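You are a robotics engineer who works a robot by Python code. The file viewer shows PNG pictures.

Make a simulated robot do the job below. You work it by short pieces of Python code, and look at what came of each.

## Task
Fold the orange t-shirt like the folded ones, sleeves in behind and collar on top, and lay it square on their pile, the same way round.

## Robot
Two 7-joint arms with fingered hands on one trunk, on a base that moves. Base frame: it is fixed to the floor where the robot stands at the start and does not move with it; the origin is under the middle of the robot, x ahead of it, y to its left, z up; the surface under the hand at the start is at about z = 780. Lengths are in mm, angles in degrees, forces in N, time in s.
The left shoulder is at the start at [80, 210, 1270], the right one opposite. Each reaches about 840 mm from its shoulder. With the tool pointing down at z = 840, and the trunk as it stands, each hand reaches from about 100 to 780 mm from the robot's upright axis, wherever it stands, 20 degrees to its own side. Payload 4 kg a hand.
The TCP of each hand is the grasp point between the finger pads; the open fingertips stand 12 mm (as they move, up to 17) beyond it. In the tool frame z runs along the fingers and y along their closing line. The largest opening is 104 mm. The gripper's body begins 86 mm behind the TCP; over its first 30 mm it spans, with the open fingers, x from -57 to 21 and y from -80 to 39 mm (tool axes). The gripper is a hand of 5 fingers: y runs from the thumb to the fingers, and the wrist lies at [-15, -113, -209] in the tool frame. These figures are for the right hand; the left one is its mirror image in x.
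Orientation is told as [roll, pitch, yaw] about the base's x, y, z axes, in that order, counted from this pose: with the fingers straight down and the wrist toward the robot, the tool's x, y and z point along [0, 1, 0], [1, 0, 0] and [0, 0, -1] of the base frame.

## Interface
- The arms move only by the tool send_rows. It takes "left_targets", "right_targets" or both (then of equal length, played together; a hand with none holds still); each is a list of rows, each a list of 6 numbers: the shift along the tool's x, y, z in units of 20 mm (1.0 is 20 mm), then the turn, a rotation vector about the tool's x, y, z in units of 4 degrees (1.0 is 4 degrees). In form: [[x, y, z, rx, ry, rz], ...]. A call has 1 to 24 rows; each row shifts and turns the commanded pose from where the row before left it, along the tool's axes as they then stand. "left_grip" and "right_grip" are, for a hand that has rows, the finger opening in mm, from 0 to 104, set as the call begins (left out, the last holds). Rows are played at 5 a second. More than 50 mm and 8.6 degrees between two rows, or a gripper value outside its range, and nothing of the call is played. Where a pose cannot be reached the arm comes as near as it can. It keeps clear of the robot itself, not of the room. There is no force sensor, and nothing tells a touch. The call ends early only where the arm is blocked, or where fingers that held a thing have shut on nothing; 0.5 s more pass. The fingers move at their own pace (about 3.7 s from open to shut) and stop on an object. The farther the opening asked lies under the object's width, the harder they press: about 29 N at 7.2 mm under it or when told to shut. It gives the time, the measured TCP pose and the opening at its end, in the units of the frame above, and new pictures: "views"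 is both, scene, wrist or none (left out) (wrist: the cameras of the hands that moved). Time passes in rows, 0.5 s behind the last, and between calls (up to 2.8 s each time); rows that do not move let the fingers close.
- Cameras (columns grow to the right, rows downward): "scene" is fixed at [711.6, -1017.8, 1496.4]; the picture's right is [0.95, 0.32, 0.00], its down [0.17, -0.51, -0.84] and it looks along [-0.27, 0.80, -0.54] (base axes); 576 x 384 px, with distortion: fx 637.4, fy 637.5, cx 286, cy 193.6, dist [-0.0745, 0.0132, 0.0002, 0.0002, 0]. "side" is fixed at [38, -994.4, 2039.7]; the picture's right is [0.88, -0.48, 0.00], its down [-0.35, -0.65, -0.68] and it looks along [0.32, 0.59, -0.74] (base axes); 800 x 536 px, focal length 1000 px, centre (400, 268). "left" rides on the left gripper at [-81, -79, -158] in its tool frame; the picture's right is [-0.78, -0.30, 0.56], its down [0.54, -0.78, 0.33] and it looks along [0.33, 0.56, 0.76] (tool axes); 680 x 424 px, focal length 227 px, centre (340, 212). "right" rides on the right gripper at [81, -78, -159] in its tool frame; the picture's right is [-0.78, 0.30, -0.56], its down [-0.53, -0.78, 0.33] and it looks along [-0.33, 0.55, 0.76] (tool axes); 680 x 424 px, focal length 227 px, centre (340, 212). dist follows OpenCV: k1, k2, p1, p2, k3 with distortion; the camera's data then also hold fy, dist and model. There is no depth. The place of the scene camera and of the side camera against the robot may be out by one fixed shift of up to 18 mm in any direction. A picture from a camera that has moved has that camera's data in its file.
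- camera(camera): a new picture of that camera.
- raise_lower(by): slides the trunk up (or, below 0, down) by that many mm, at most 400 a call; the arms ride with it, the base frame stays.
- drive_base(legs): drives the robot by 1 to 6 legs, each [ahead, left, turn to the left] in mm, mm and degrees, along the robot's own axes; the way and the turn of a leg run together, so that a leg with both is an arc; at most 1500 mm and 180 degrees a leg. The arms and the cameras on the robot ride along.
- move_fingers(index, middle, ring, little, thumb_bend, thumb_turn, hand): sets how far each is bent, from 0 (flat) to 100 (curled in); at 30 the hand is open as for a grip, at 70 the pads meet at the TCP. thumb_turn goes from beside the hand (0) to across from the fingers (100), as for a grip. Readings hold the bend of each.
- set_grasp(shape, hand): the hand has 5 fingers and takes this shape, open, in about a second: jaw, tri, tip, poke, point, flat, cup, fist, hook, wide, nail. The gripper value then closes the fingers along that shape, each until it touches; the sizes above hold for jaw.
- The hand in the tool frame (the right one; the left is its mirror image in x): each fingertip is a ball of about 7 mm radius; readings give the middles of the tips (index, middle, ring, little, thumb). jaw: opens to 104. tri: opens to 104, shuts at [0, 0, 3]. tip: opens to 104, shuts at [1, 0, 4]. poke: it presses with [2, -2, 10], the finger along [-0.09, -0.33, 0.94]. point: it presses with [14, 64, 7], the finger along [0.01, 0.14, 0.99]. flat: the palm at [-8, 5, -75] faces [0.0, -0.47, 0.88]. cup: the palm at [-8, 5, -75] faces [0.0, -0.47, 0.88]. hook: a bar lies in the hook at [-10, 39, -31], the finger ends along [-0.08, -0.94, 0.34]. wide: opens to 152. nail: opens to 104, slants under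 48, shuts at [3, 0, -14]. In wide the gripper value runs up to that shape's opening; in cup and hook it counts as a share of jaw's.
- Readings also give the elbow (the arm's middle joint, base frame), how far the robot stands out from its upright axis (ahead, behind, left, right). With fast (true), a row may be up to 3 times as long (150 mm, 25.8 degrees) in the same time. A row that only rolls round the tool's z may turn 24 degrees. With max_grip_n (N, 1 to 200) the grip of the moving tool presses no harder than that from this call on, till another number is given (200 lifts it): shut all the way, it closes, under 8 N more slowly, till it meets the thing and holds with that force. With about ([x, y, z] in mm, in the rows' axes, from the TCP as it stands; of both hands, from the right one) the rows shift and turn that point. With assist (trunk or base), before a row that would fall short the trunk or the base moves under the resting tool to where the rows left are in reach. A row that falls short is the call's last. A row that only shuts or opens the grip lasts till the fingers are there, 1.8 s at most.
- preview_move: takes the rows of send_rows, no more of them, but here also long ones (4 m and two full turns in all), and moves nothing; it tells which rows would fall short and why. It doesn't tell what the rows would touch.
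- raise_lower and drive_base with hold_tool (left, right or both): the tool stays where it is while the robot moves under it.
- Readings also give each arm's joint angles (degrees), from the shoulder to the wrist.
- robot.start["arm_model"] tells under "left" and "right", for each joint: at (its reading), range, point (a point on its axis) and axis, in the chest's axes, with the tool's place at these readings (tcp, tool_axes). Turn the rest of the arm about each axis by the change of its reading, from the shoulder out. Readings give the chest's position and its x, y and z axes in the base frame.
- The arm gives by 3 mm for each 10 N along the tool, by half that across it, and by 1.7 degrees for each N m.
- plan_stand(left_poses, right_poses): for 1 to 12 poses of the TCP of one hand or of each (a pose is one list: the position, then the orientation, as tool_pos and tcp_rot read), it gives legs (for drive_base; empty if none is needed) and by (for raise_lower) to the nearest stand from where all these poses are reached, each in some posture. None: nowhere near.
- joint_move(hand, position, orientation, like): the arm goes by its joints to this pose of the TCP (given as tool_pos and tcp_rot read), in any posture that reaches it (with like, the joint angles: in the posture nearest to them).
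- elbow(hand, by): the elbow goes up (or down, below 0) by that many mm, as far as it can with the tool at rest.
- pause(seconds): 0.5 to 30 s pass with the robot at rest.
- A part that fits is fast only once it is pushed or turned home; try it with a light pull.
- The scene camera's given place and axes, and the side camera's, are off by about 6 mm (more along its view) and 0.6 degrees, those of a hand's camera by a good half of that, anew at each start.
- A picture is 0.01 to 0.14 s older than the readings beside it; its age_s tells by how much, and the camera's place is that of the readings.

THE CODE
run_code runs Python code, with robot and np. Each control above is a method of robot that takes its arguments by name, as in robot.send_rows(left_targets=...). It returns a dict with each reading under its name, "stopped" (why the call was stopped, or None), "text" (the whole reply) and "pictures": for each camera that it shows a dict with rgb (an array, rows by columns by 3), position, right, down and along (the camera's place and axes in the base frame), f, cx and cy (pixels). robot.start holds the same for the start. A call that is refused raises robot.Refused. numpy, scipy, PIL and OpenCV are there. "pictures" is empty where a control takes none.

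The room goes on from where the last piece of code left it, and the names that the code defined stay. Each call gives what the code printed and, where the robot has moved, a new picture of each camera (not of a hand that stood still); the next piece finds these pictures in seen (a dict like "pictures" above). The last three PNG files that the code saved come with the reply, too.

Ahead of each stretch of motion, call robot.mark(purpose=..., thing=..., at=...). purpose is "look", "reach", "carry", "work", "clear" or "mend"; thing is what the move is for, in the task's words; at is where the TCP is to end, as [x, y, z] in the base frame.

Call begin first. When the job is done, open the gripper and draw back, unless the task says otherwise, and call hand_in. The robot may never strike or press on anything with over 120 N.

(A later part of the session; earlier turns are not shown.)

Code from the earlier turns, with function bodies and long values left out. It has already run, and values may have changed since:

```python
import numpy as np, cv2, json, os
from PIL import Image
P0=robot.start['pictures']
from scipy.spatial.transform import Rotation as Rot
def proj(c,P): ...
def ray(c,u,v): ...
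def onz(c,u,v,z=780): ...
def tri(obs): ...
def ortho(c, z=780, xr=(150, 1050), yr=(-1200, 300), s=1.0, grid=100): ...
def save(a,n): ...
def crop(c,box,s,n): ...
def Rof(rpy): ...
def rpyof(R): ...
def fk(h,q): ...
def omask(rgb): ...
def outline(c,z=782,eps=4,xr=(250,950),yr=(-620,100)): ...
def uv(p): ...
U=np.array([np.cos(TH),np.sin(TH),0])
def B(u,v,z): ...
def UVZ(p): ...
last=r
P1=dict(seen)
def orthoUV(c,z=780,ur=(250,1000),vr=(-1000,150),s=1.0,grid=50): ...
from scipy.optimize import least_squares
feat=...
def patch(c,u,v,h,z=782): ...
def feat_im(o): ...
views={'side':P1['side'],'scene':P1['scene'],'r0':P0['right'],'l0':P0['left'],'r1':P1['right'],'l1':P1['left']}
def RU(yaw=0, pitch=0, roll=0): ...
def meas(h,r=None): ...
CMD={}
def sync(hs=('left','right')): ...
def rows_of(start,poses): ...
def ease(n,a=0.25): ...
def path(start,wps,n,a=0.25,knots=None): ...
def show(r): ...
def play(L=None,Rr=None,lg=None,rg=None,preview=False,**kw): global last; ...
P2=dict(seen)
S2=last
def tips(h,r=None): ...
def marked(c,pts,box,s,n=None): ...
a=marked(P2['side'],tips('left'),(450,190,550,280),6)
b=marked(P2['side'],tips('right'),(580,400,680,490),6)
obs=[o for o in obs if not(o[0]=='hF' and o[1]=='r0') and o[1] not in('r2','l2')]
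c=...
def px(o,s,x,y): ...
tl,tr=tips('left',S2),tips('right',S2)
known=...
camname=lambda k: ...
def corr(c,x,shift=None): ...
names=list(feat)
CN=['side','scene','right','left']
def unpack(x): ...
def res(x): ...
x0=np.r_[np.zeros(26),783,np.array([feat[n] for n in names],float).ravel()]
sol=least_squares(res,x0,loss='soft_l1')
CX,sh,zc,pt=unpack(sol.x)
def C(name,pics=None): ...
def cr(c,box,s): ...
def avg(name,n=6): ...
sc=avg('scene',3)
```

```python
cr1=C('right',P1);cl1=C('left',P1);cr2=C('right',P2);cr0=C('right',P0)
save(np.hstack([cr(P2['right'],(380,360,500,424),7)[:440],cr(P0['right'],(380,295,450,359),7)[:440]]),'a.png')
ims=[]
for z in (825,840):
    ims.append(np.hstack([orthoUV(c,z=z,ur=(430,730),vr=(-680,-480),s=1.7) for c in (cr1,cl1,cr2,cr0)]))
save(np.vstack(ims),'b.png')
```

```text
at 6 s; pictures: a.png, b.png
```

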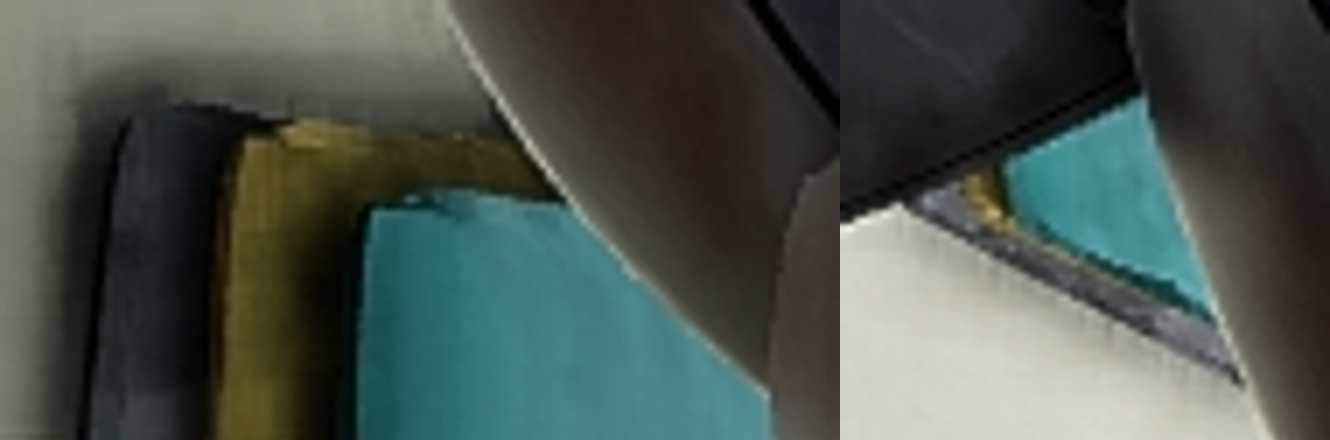

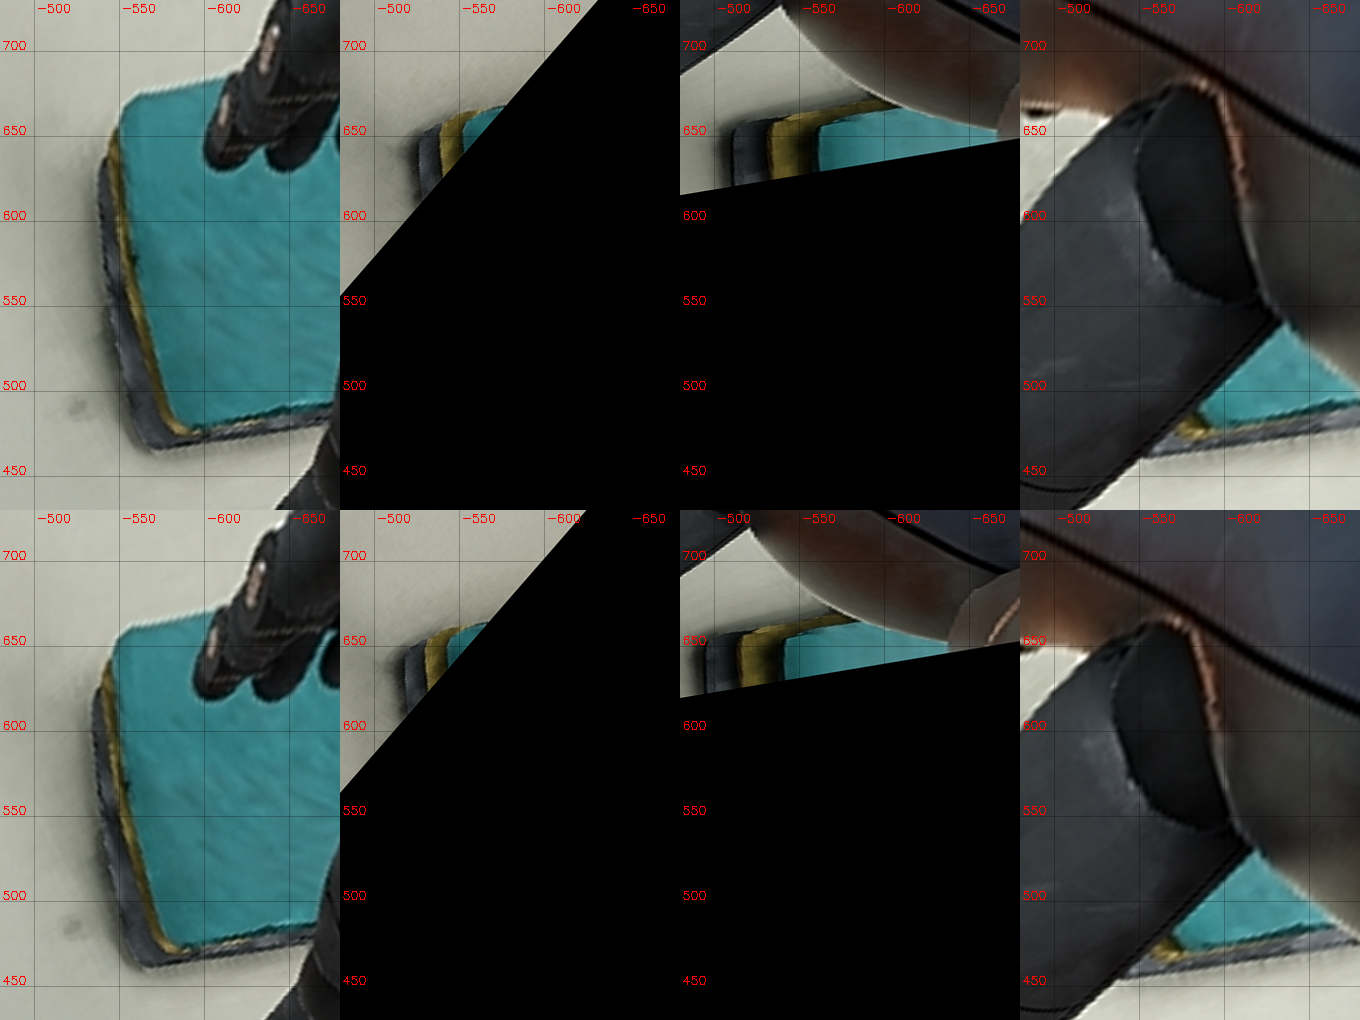

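```python
robot.mark(purpose='reach',thing='orange t-shirt',at=B(712,24,792).round().tolist())
L=path(CMD['left'],[(B(712,24,812),RU(pitch=1.4)),(B(712,23,791.5),RU(pitch=1.4))],6,a=0.45)
Rr=path(CMD['right'],[(B(714,-399,812),RU(pitch=1.4)),(B(714,-400,791.5),RU(pitch=1.4))],6,a=0.45)
r=play(L,Rr)
print(UVZ(tips('left')[0]),[t[2].round(1) for t in tips('left')],[t[2].round(1) for t in tips('right')])
```

```text
left_targets 6 rows, max step 16.6 mm 0.6 deg
right_targets 6 rows, max step 16.5 mm 0.6 deg
t 7.5 stopped None
left uvz [711.3  23.6 794.1] err [-0.7  0.6  2.6] rot [0.0, -1.3, -8.2] w 45.6 q [-14.0, 29.9, 26.4, 59.0, -5.8, -48.5, -11.4] elbow [ 295.  -12. 1001.]
   tips [[-5.5, 29.6, 4.3], [11.2, 29.6, 4.5], [27.1, 31.6, -0.3], [43.2, 32.8, -12.5], [1.2, -30.6, 2.9]] bend [52.0, 53.0, 52.0, 52.0, 52.0, 100.0]
right uvz [ 713.4 -398.4  795.3] err [-0.6  1.6  3.8] rot [0.2, -1.2, -8.3] w 44.5 q [32.8, 37.4, -57.8, 59.0, 19.0, -45.6, 20.1] elbow [ 306. -499. 1026.]
   tips [[6.2, 30.9, 4.4], [-10.0, 30.0, 4.6], [-26.5, 31.3, 0.0], [-43.0, 32.8, -11.9], [0.0, -30.5, 2.9]] bend [52.0, 52.0, 52.0, 52.0, 53.0, 100.0]
chest [  90.  -181.4 1270.2]
[741.0385282   18.18557296 790.47265185] [np.float64(790.5), np.float64(790.3), np.float64(795.1), np.float64(807.3), np.float64(790.5)] [np.float64(791.6), np.float64(791.3), np.float64(795.9), np.float64(807.7), np.float64(791.8)]
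at 8 s; pictures: scene, right, left, side
```

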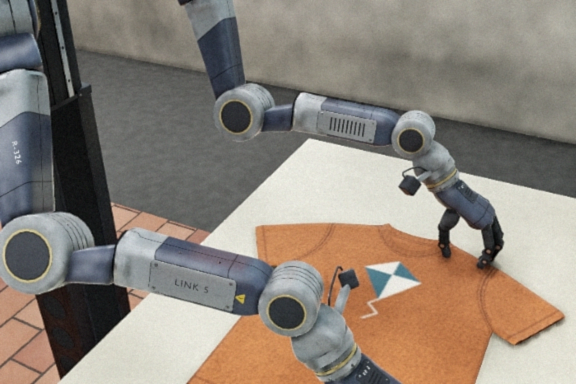

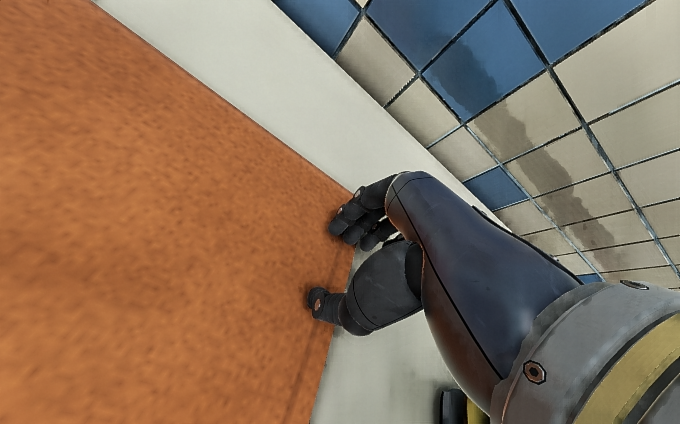

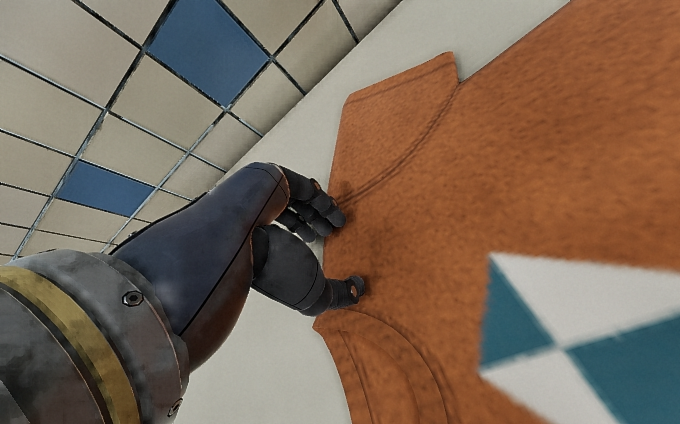

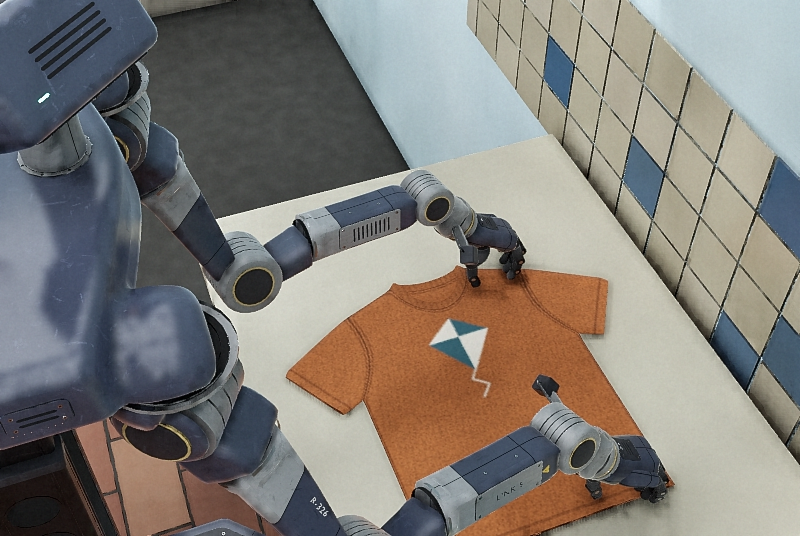

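```python
robot.mark(purpose='work',thing='orange t-shirt',at=B(712,24,792).round().tolist())
r=play([CMD['left']]*10,[CMD['right']]*10,0,0,views='wrist')
p=r['pictures']
save(np.hstack([cr(p['right'],(220,150,420,350),3.5),cr(p['left'],(260,150,460,350),3.5)]),'a.png')
```

```text
left_targets 10 rows, max step 0.0 mm 0.0 deg
right_targets 10 rows, max step 0.0 mm 0.0 deg
t 11.7 stopped None
left uvz [711.8  24.2 794.2] err [-0.2  1.2  2.7] rot [0.0, -1.3, -8.2] w 0.0 q [-13.9, 30.0, 26.4, 59.0, -5.7, -48.4, -11.6] elbow [ 296.  -11. 1001.]
   tips [[-6.6, 4.0, 4.4], [7.4, 3.9, 4.4], [27.2, -0.3, 0.8], [42.5, 2.0, -11.6], [-1.0, -9.9, 4.2]] bend [69.0, 70.0, 72.0, 72.0, 70.0, 100.0]
right uvz [ 713.9 -398.9  795.6] err [-0.1  1.1  4.1] rot [0.3, -1.4, -8.3] w 0.0 q [32.9, 37.4, -57.7, 59.0, 19.0, -45.5, 20.1] elbow [ 306. -499. 1025.]
   tips [[6.5, 3.8, 4.3], [-6.2, 2.7, 3.8], [-27.2, -0.3, 0.1], [-42.9, 1.9, -12.2], [1.5, -10.3, 2.1]] bend [69.0, 71.0, 72.0, 72.0, 68.0, 100.0]
chest [  89.8 -181.4 1270. ]
at 12 s; pictures: scene, right, left, side, a.png
```

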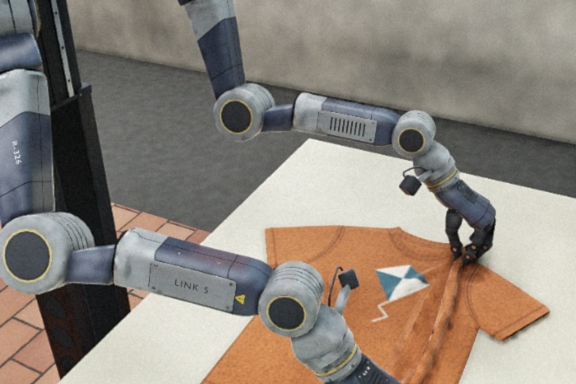

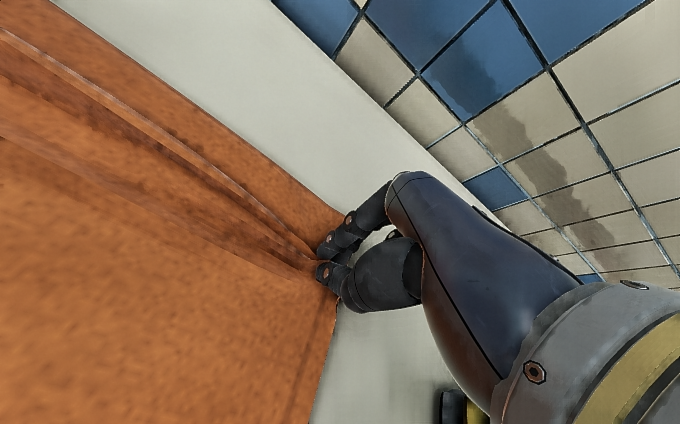

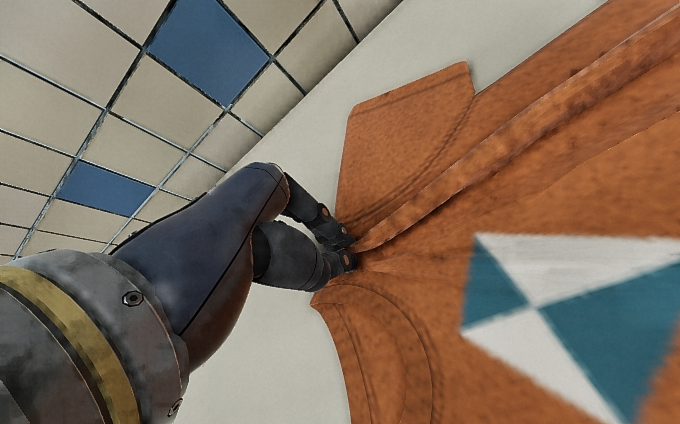

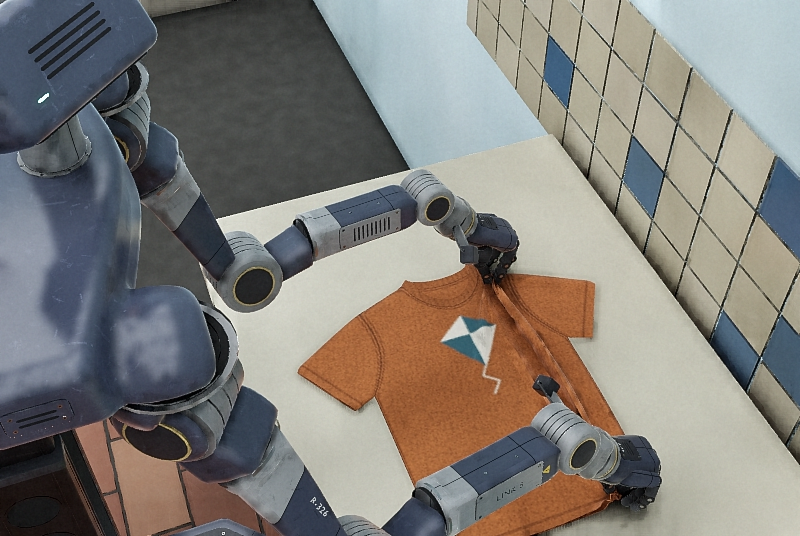

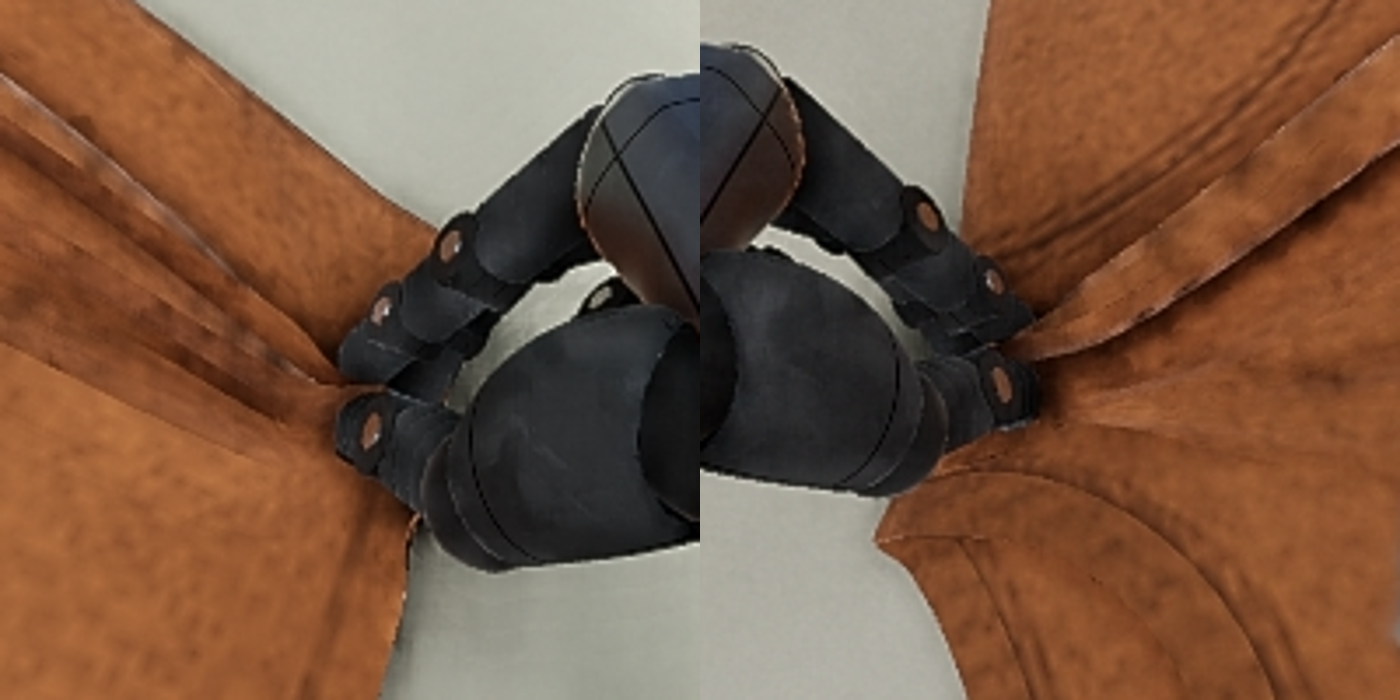

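```python
robot.mark(purpose='work',thing='orange t-shirt',at=B(720,24,890).round().tolist())
L=path(CMD['left'],[(B(720,24,890),RU(pitch=5))],7,a=0.4)
Rr=path(CMD['right'],[(B(722,-401,890),RU(pitch=5))],7,a=0.4)
r=play(L,Rr,views='wrist')
sd=robot.camera(camera='side')['pictures']['side']
save(cr(sd,(400,180,760,536),3),'a.png')
```

```text
left_targets 7 rows, max step 23.5 mm 0.9 deg
right_targets 7 rows, max step 23.5 mm 0.9 deg
t 13.6 stopped None
left uvz [719.7  24.7 890.6] err [-0.3  0.7  0.6] rot [-0.2, -4.7, -8.1] w 0.0 q [-16.2, 32.2, 27.4, 73.8, -6.1, -61.4, -12.0] elbow [ 304.  -19. 1007.]
   tips [[-6.6, 4.0, 4.4], [7.4, 3.9, 4.4], [27.2, -0.3, 0.8], [42.5, 2.0, -11.6], [-1.0, -9.9, 4.2]] bend [69.0, 70.0, 72.0, 72.0, 70.0, 100.0]
right uvz [ 721.7 -399.8  890.9] err [-0.3  1.2  0.9] rot [0.0, -4.9, -8.3] w 0.0 q [36.5, 40.6, -56.7, 73.7, 19.2, -57.6, 21.0] elbow [ 310. -515. 1036.]
   tips [[6.5, 3.8, 4.3], [-6.2, 2.7, 3.8], [-26.6, -0.1, 0.3], [-42.9, 1.9, -12.2], [0.7, -10.5, 2.5]] bend [69.0, 71.0, 72.0, 72.0, 68.0, 100.0]
chest [  91.6 -181.7 1270.4]
at 14 s; pictures: scene, right, left, side, a.png
```

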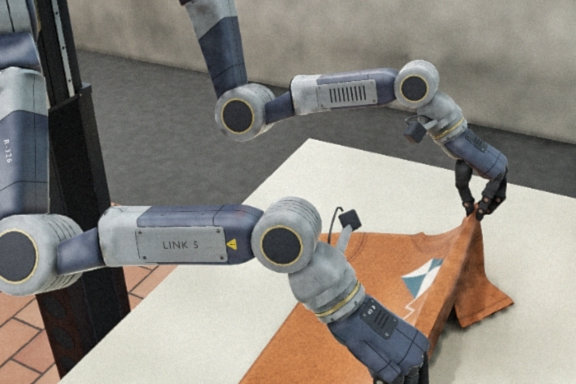

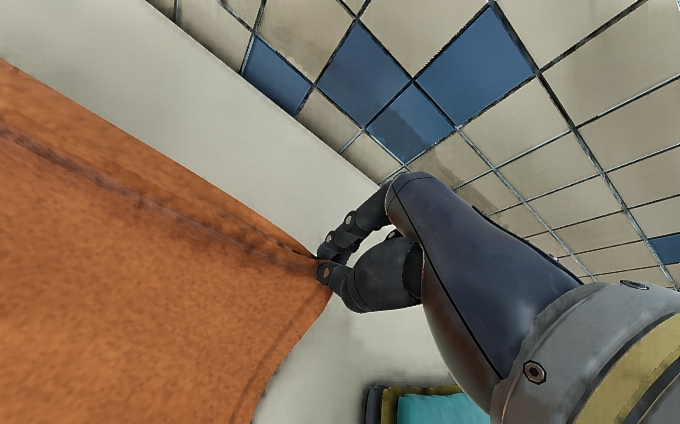

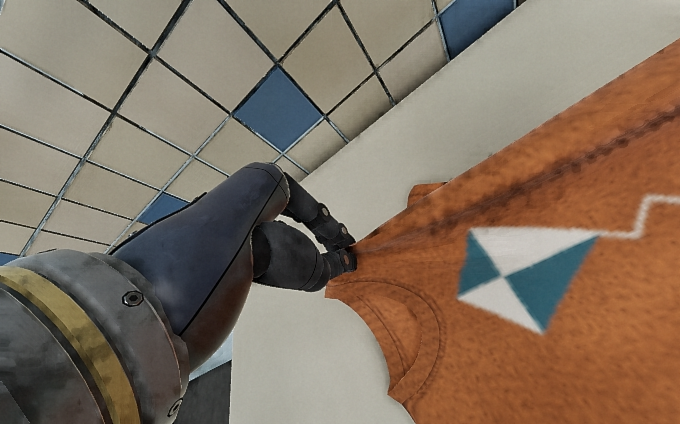

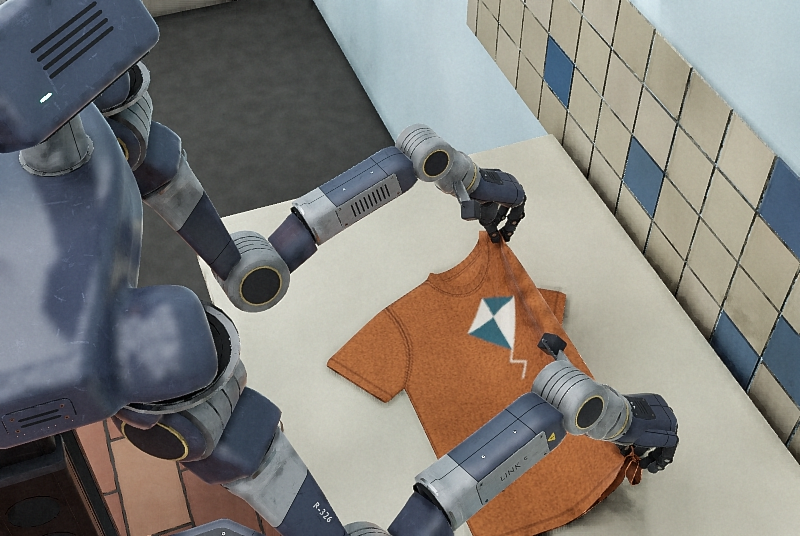

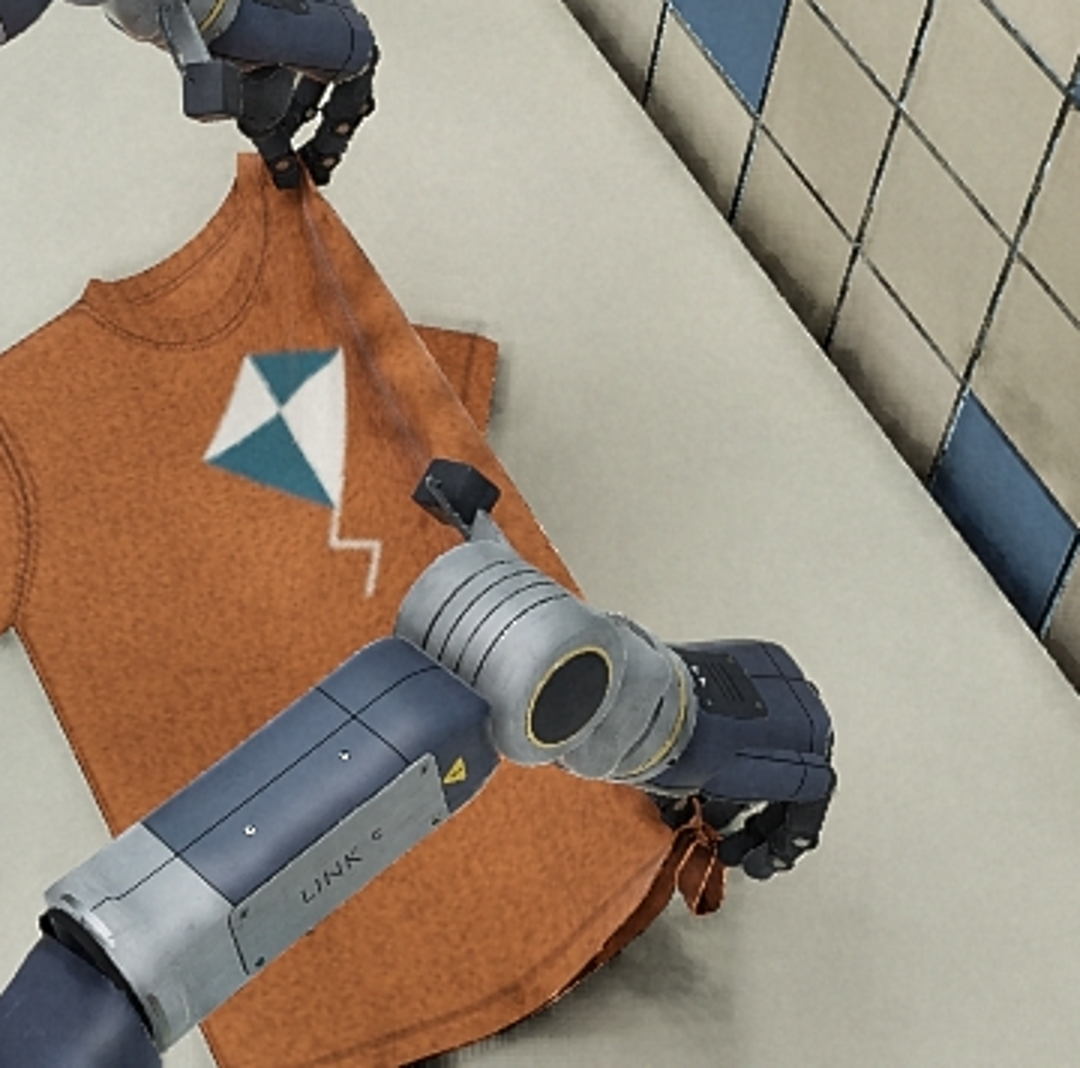

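```python
robot.mark(purpose='work',thing='orange t-shirt',at=B(805,24,1180).round().tolist())
L=path(CMD['left'],[(B(775,24,1040),RU(pitch=14)),(B(805,24,1180),RU(pitch=22))],14,a=0.35)
Rr=path(CMD['right'],[(B(777,-401,1040),RU(pitch=14)),(B(805,-401,1180),RU(pitch=22))],14,a=0.35)
q=play(L,Rr,preview=True)
if 'every row is in reach' in q['text']: r=play(L,Rr)
```

```text
left_targets 14 rows, max step 33.2 mm 1.9 deg
right_targets 14 rows, max step 33.2 mm 1.9 deg
every row is in reach
left fingertips at the last pose, as now bent (base frame): [[804.0, -98.0, 1177.0], [805.0, -85.0, 1178.0], [803.0, -64.0, 1179.0], [803.0, -48.0, 1192.0], [791.0, -91.0, 1173.0]]
right fingertips at the last pose, as now bent (base frame): [[744.0, -505.0, 1178.0], [741.0, -519.0, 1178.0], [734.0, -538.0, 1181.0], [729.0, -554.0, 1193.0], [730.0, -509.0, 1174.0]]
left_targets 14 rows, max step 33.2 mm 1.9 deg
right_targets 14 rows, max step 33.2 mm 1.9 deg
t 17.6 stopped None
left uvz [ 803.9   24.7 1179.6] err [-1.1  0.7 -0.4] rot [0.1, -21.9, -8.4] w 0.0 q [-12.1, 63.0, 22.1, 74.5, -11.5, -75.0, -13.4] elbow [ 419.  -32. 1118.]
   tips [[-6.6, 4.0, 4.4], [7.4, 3.9, 4.4], [27.2, -0.3, 0.8], [42.5, 2.0, -11.6], [-1.0, -9.9, 4.2]] bend [68.0, 70.0, 72.0, 72.0, 70.0, 100.0]
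right uvz [ 804.3 -399.5 1180.9] err [-0.7  1.5  0.9] rot [0.0, -22.2, -8.2] w 0.0 q [28.7, 70.1, -44.4, 75.0, 28.6, -69.3, 23.0] elbow [ 405. -535. 1155.]
   tips [[6.5, 5.4, 4.1], [-6.0, 3.7, 4.4], [-26.6, -0.1, 0.3], [-42.9, 1.9, -12.2], [0.7, -10.5, 2.5]] bend [68.0, 71.0, 72.0, 72.0, 68.0, 100.0]
chest [  92.4 -181.7 1270.8]
at 18 s; pictures: scene, right, left, side
```

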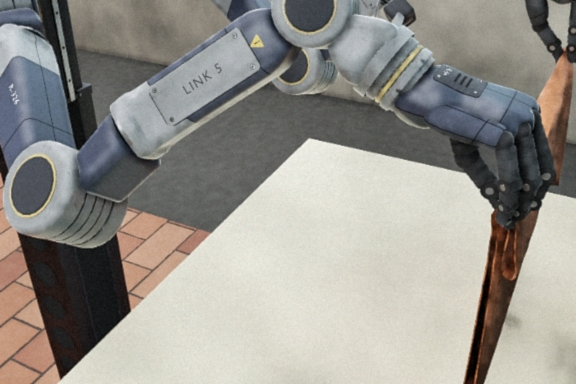

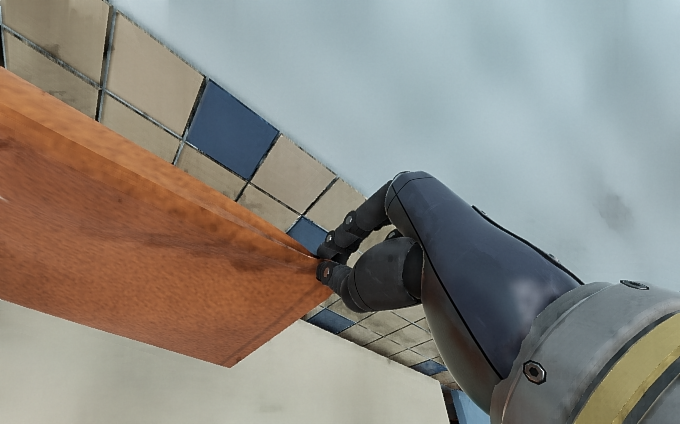

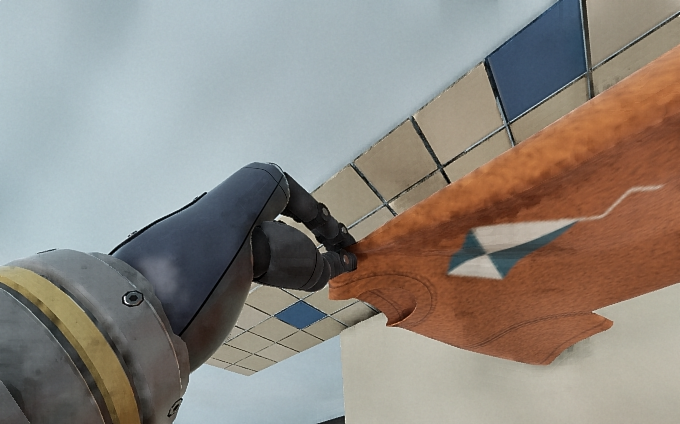

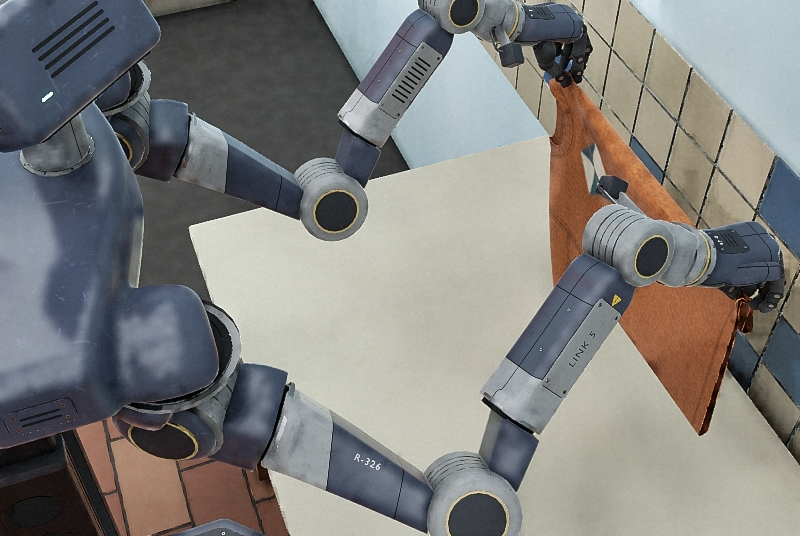

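```python
print('sleeve tip',tri([(C('left'),548,364)]+[(C('left'),548,364)]) if 0 else '')
c=C('left');d=ray(c,548,364);print(UVZ(c['position']+d*(803-c['position']@U)/(d@U)))
wp=[(789,1150,22),(700,1072,24),(560,942,26),(455,838,28),(420,803,28)]
L=path(CMD['left'],[(B(u,24,z),RU(pitch=p)) for u,z,p in wp],24,a=0.2)
Rr=path(CMD['right'],[(B(u,-401,z),RU(pitch=p)) for u,z,p in wp],24,a=0.2)
q=play(L,Rr,preview=True)
robot.mark(purpose='work',thing='orange t-shirt',at=B(420,24,803).round().tolist())
if 'every row is in reach' in q['text']: r=play(L,Rr)
```

```text
sleeve tip 
[803.         -60.27075973 729.75826655]
left_targets 24 rows, max step 28.3 mm 0.5 deg
right_targets 24 rows, max step 28.3 mm 0.5 deg
every row is in reach
left fingertips at the last pose, as now bent (base frame): [[424.0, -43.0, 800.0], [425.0, -30.0, 801.0], [423.0, -9.0, 802.0], [421.0, 7.0, 814.0], [412.0, -36.0, 794.0]]
right fingertips at the last pose, as now bent (base frame): [[365.0, -450.0, 801.0], [362.0, -464.0, 802.0], [353.0, -483.0, 803.0], [347.0, -498.0, 815.0], [350.0, -454.0, 796.0]]
left_targets 24 rows, max step 28.3 mm 0.5 deg
right_targets 24 rows, max step 28.3 mm 0.5 deg
t 24.5 stopped None
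left uvz [419.3  25.2 802.7] err [-0.7  1.2 -0.3] rot [-0.2, -27.9, -8.2] w 0.0 q [-1.7, -42.5, 2.8, 103.4, -18.9, 4.2, 20.5] elbow [ -50.   34. 1063.]
   tips [[-6.6, 4.0, 4.4], [7.4, 3.9, 4.4], [27.2, -0.3, 0.8], [42.5, 2.0, -11.6], [-1.0, -9.9, 4.2]] bend [68.0, 70.0, 72.0, 72.0, 70.0, 100.0]
right uvz [ 419.7 -399.3  804.2] err [-0.3  1.7  1.2] rot [0.1, -28.1, -8.5] w 0.0 q [-12.4, -43.7, 7.3, 103.5, 46.9, 6.3, -38.9] elbow [ -48. -437. 1067.]
   tips [[6.5, 5.4, 4.1], [-6.0, 3.7, 4.4], [-26.6, -0.1, 0.3], [-42.9, 1.9, -12.2], [0.7, -10.5, 2.5]] bend [68.0, 71.0, 72.0, 72.0, 68.0, 100.0]
chest [  87.8 -181.3 1270.5]
at 24 s; pictures: scene, right, left, side
```

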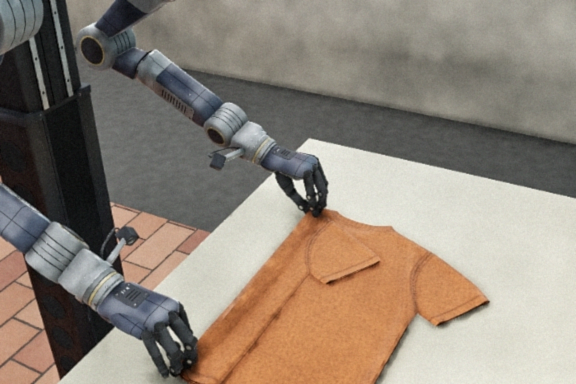

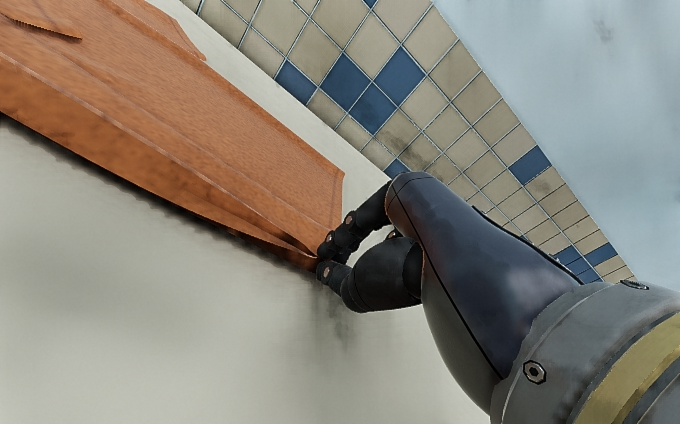

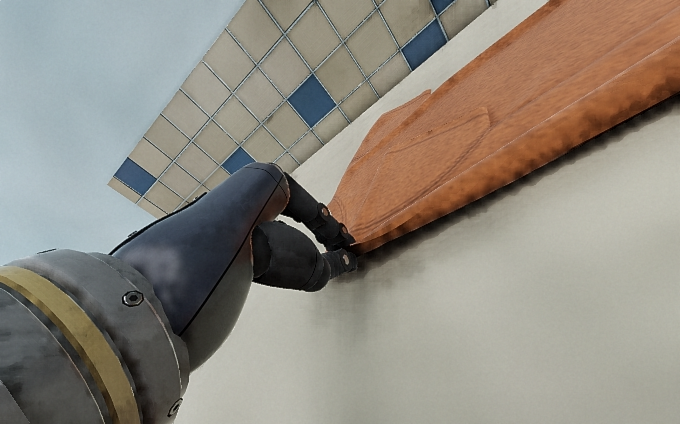

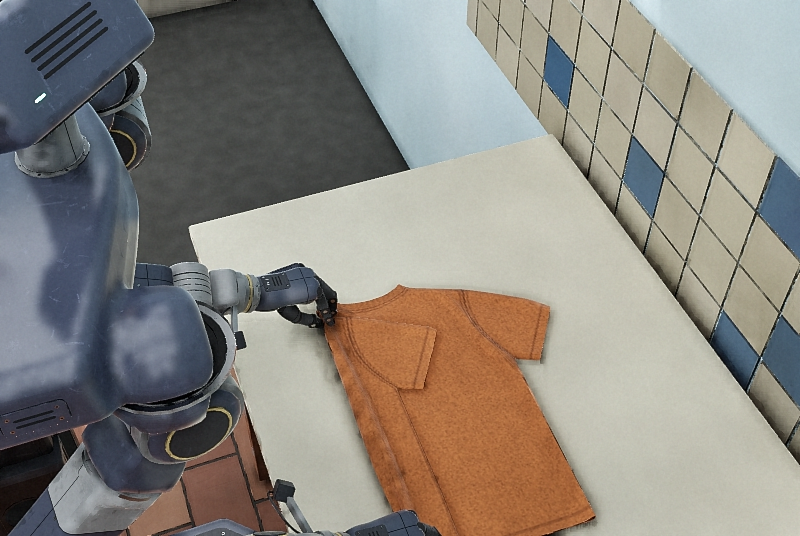

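```python
P3=dict(seen)
save(orthoUV(C('side'),z=786,ur=(350,850),vr=(-480,130),s=2),'a.png')
save(orthoUV(C('scene'),z=786,ur=(350,850),vr=(-480,130),s=2),'b.png')
```

```text
at 24 s; pictures: a.png, b.png
```

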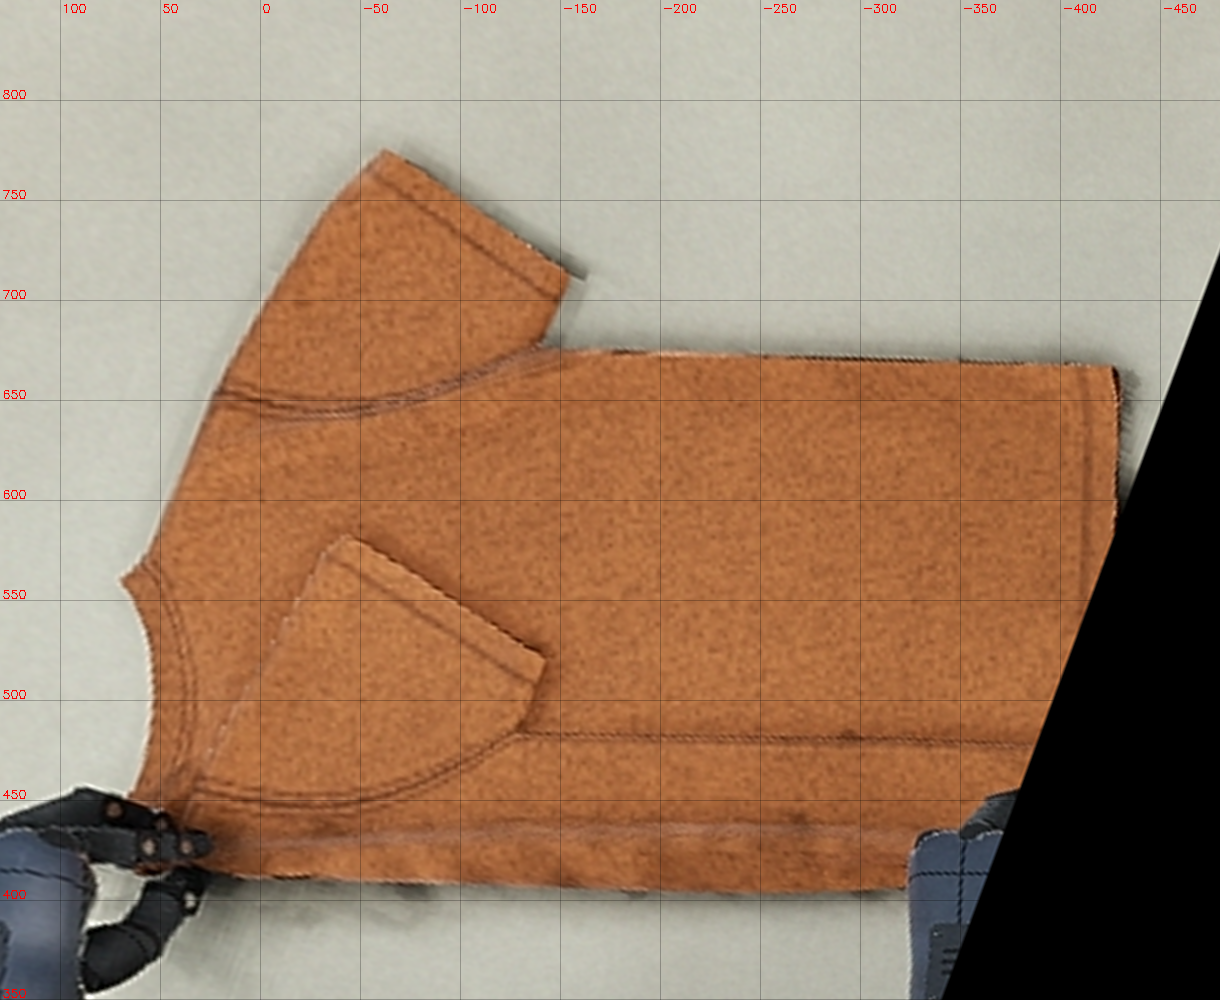

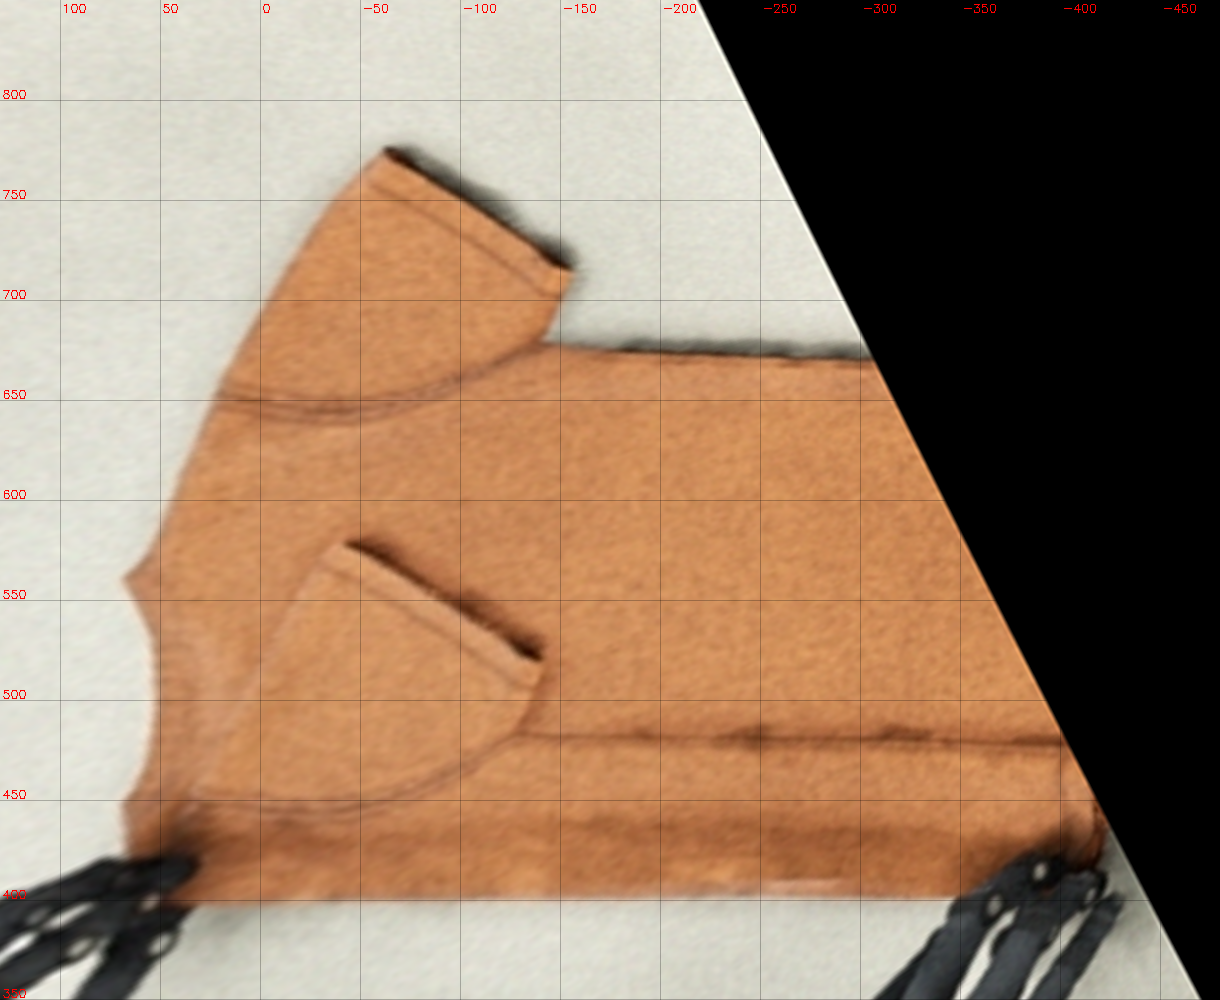

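```python
robot.mark(purpose='clear',thing='orange t-shirt',at=B(400,24,850).round().tolist())
L=[CMD['left']]*5+path(CMD['left'],[(B(408,24,820),RU(pitch=28)),(B(404,24,855),RU(pitch=25))],5,a=0.3)
Rr=[CMD['right']]*5+path(CMD['right'],[(B(408,-401,820),RU(pitch=28)),(B(404,-401,855),RU(pitch=25))],5,a=0.3)
r=play(L,Rr,32,32,views='both')
print(r['pictures'].keys())
sd=robot.camera(camera='side')['pictures']
save(orthoUV(C('side',sd),z=786,ur=(350,850),vr=(-480,130),s=2),'a.png')
```

```text
left_targets 10 rows, max step 15.9 mm 1.3 deg
right_targets 10 rows, max step 15.9 mm 1.3 deg
t 27.5 stopped None
left uvz [403.   25.1 855.1] err [-1.   1.1  0.1] rot [0.1, -25.1, -8.3] w 32.2 q [-6.1, -49.6, 3.7, 117.3, -17.4, -6.0, 21.4] elbow [ -73.   53. 1091.]
   tips [[-5.5, 22.7, 4.0], [11.3, 23.0, 4.5], [27.5, 22.9, 0.0], [43.1, 24.7, -11.5], [0.2, -23.6, 2.8]] bend [57.0, 58.0, 58.0, 58.0, 57.0, 100.0]
right uvz [ 402.8 -399.1  855.2] err [-1.2  1.9  0.2] rot [-0.1, -25.1, -8.4] w 32.5 q [0.8, -49.6, 5.4, 117.3, 43.4, -7.6, -41.5] elbow [ -73. -387. 1091.]
   tips [[6.4, 22.4, 3.0], [-10.5, 22.8, 4.4], [-26.1, 22.6, -0.3], [-42.9, 26.4, -12.1], [-0.8, -24.7, 3.3]] bend [58.0, 58.0, 58.0, 58.0, 58.0, 100.0]
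chest [  87.6 -181.1 1270.5]
dict_keys(['scene', 'right', 'left'])
at 27 s; pictures: scene, right, left, side, a.png
```

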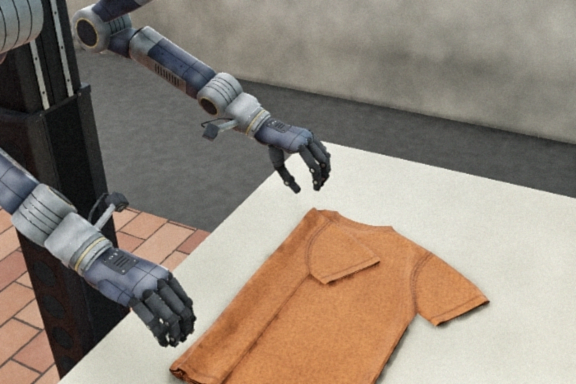

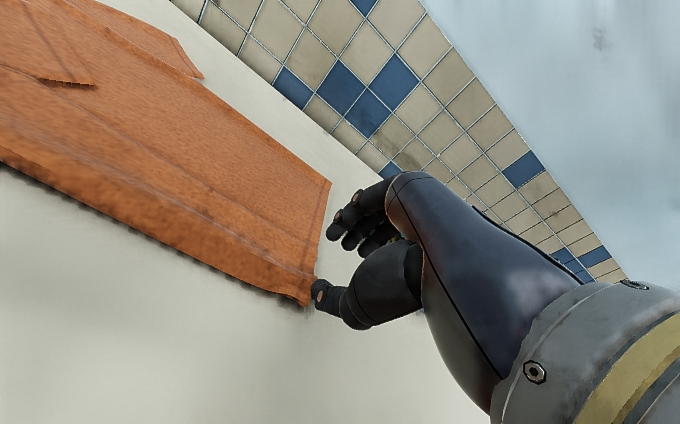

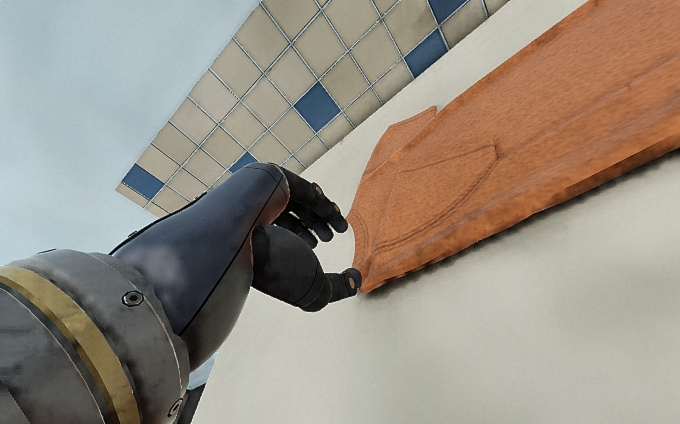

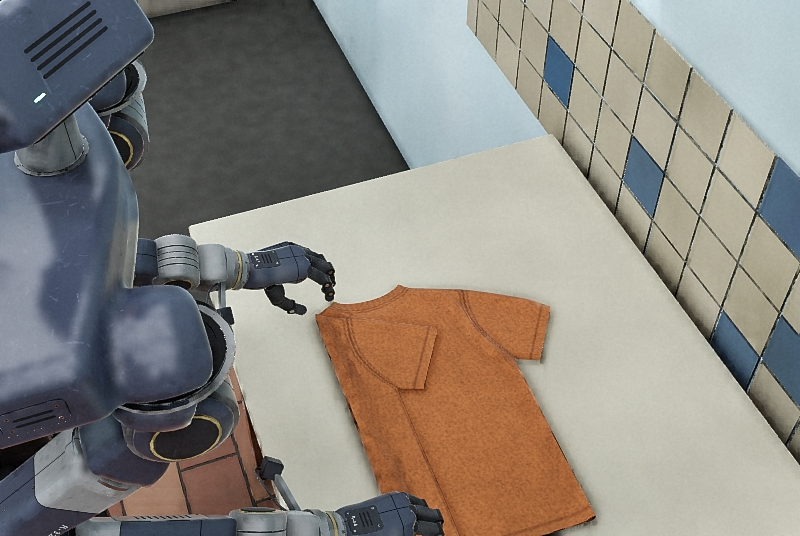

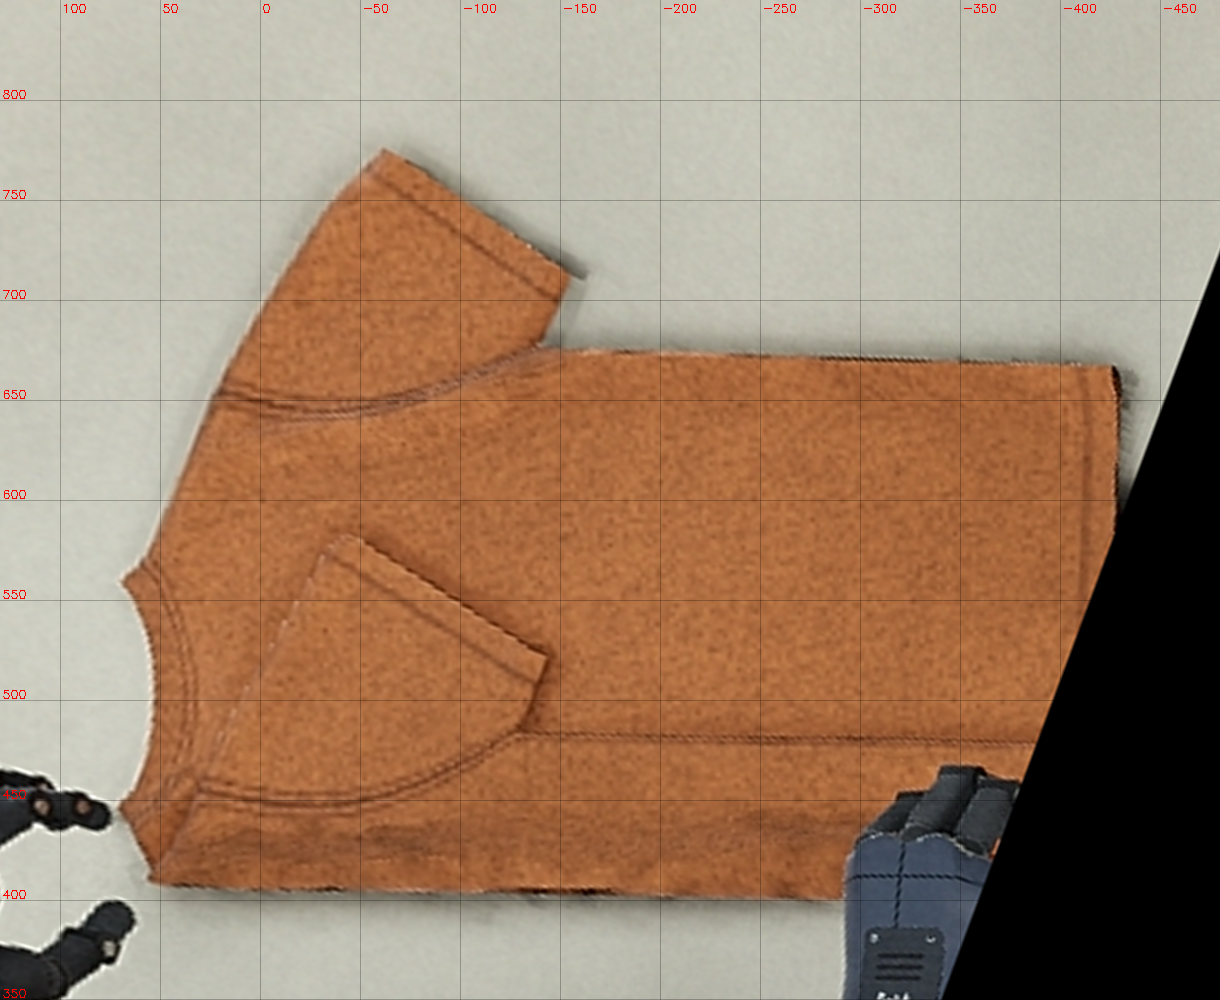

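```python
robot.mark(purpose='reach',thing='orange t-shirt sleeve and hem corner',at=B(738,-68,792).round().tolist())
L=path(CMD['left'],[(B(560,-20,865),RU(pitch=14)),(B(715,-62,840),RU(pitch=3)),(B(738,-68,812),RU(pitch=1.4)),(B(738,-68.5,791.5),RU(pitch=1.4))],16,a=0.35)
Rr=path(CMD['right'],[(B(510,-403,862),RU(pitch=14)),(B(622,-406,840),RU(pitch=3)),(B(638,-407,812),RU(pitch=1.4)),(B(638,-407,792),RU(pitch=1.4))],16,a=0.35)
r=play(L,Rr,views='wrist')
p=r['pictures']
save(np.hstack([cr(p['right'],(220,150,420,350),3.5),cr(p['left'],(260,150,460,350),3.5)]),'a.png')
print([t[2].round(1) for t in tips('left')],[t[2].round(1) for t in tips('right')])
```

```text
left_targets 16 rows, max step 38.2 mm 2.5 deg
right_targets 16 rows, max step 27.9 mm 2.6 deg
t 31.0 stopped None
left uvz [738.4 -67.9 793.9] err [0.4 0.6 2.4] rot [-0.1, -1.7, -8.5] w 32.3 q [-13.9, 35.5, 7.4, 48.1, -11.2, -45.1, 11.2] elbow [ 320.  -11. 1015.]
   tips [[-5.5, 22.7, 4.0], [11.3, 23.0, 4.5], [27.8, 23.8, -0.1], [43.1, 24.7, -11.5], [0.2, -23.6, 2.8]] bend [57.0, 58.0, 58.0, 58.0, 57.0, 100.0]
right uvz [ 638.5 -405.6  795.6] err [0.5 1.4 3.6] rot [0.1, -1.5, -8.4] w 32.7 q [23.2, 14.6, -23.1, 77.8, 6.0, -52.7, -0.4] elbow [ 219. -421.  976.]
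   tips [[6.4, 22.4, 3.0], [-10.5, 22.8, 4.4], [-26.1, 22.6, -0.3], [-42.9, 26.4, -12.1], [-0.8, -24.7, 3.3]] bend [58.0, 58.0, 58.0, 58.0, 57.0, 100.0]
chest [  89.5 -181.4 1270.7]
[np.float64(790.6), np.float64(790.1), np.float64(794.7), np.float64(806.1), np.float64(790.4)] [np.float64(793.2), np.float64(791.8), np.float64(796.4), np.float64(808.3), np.float64(791.7)]
at 31 s; pictures: scene, right, left, side, a.png
```

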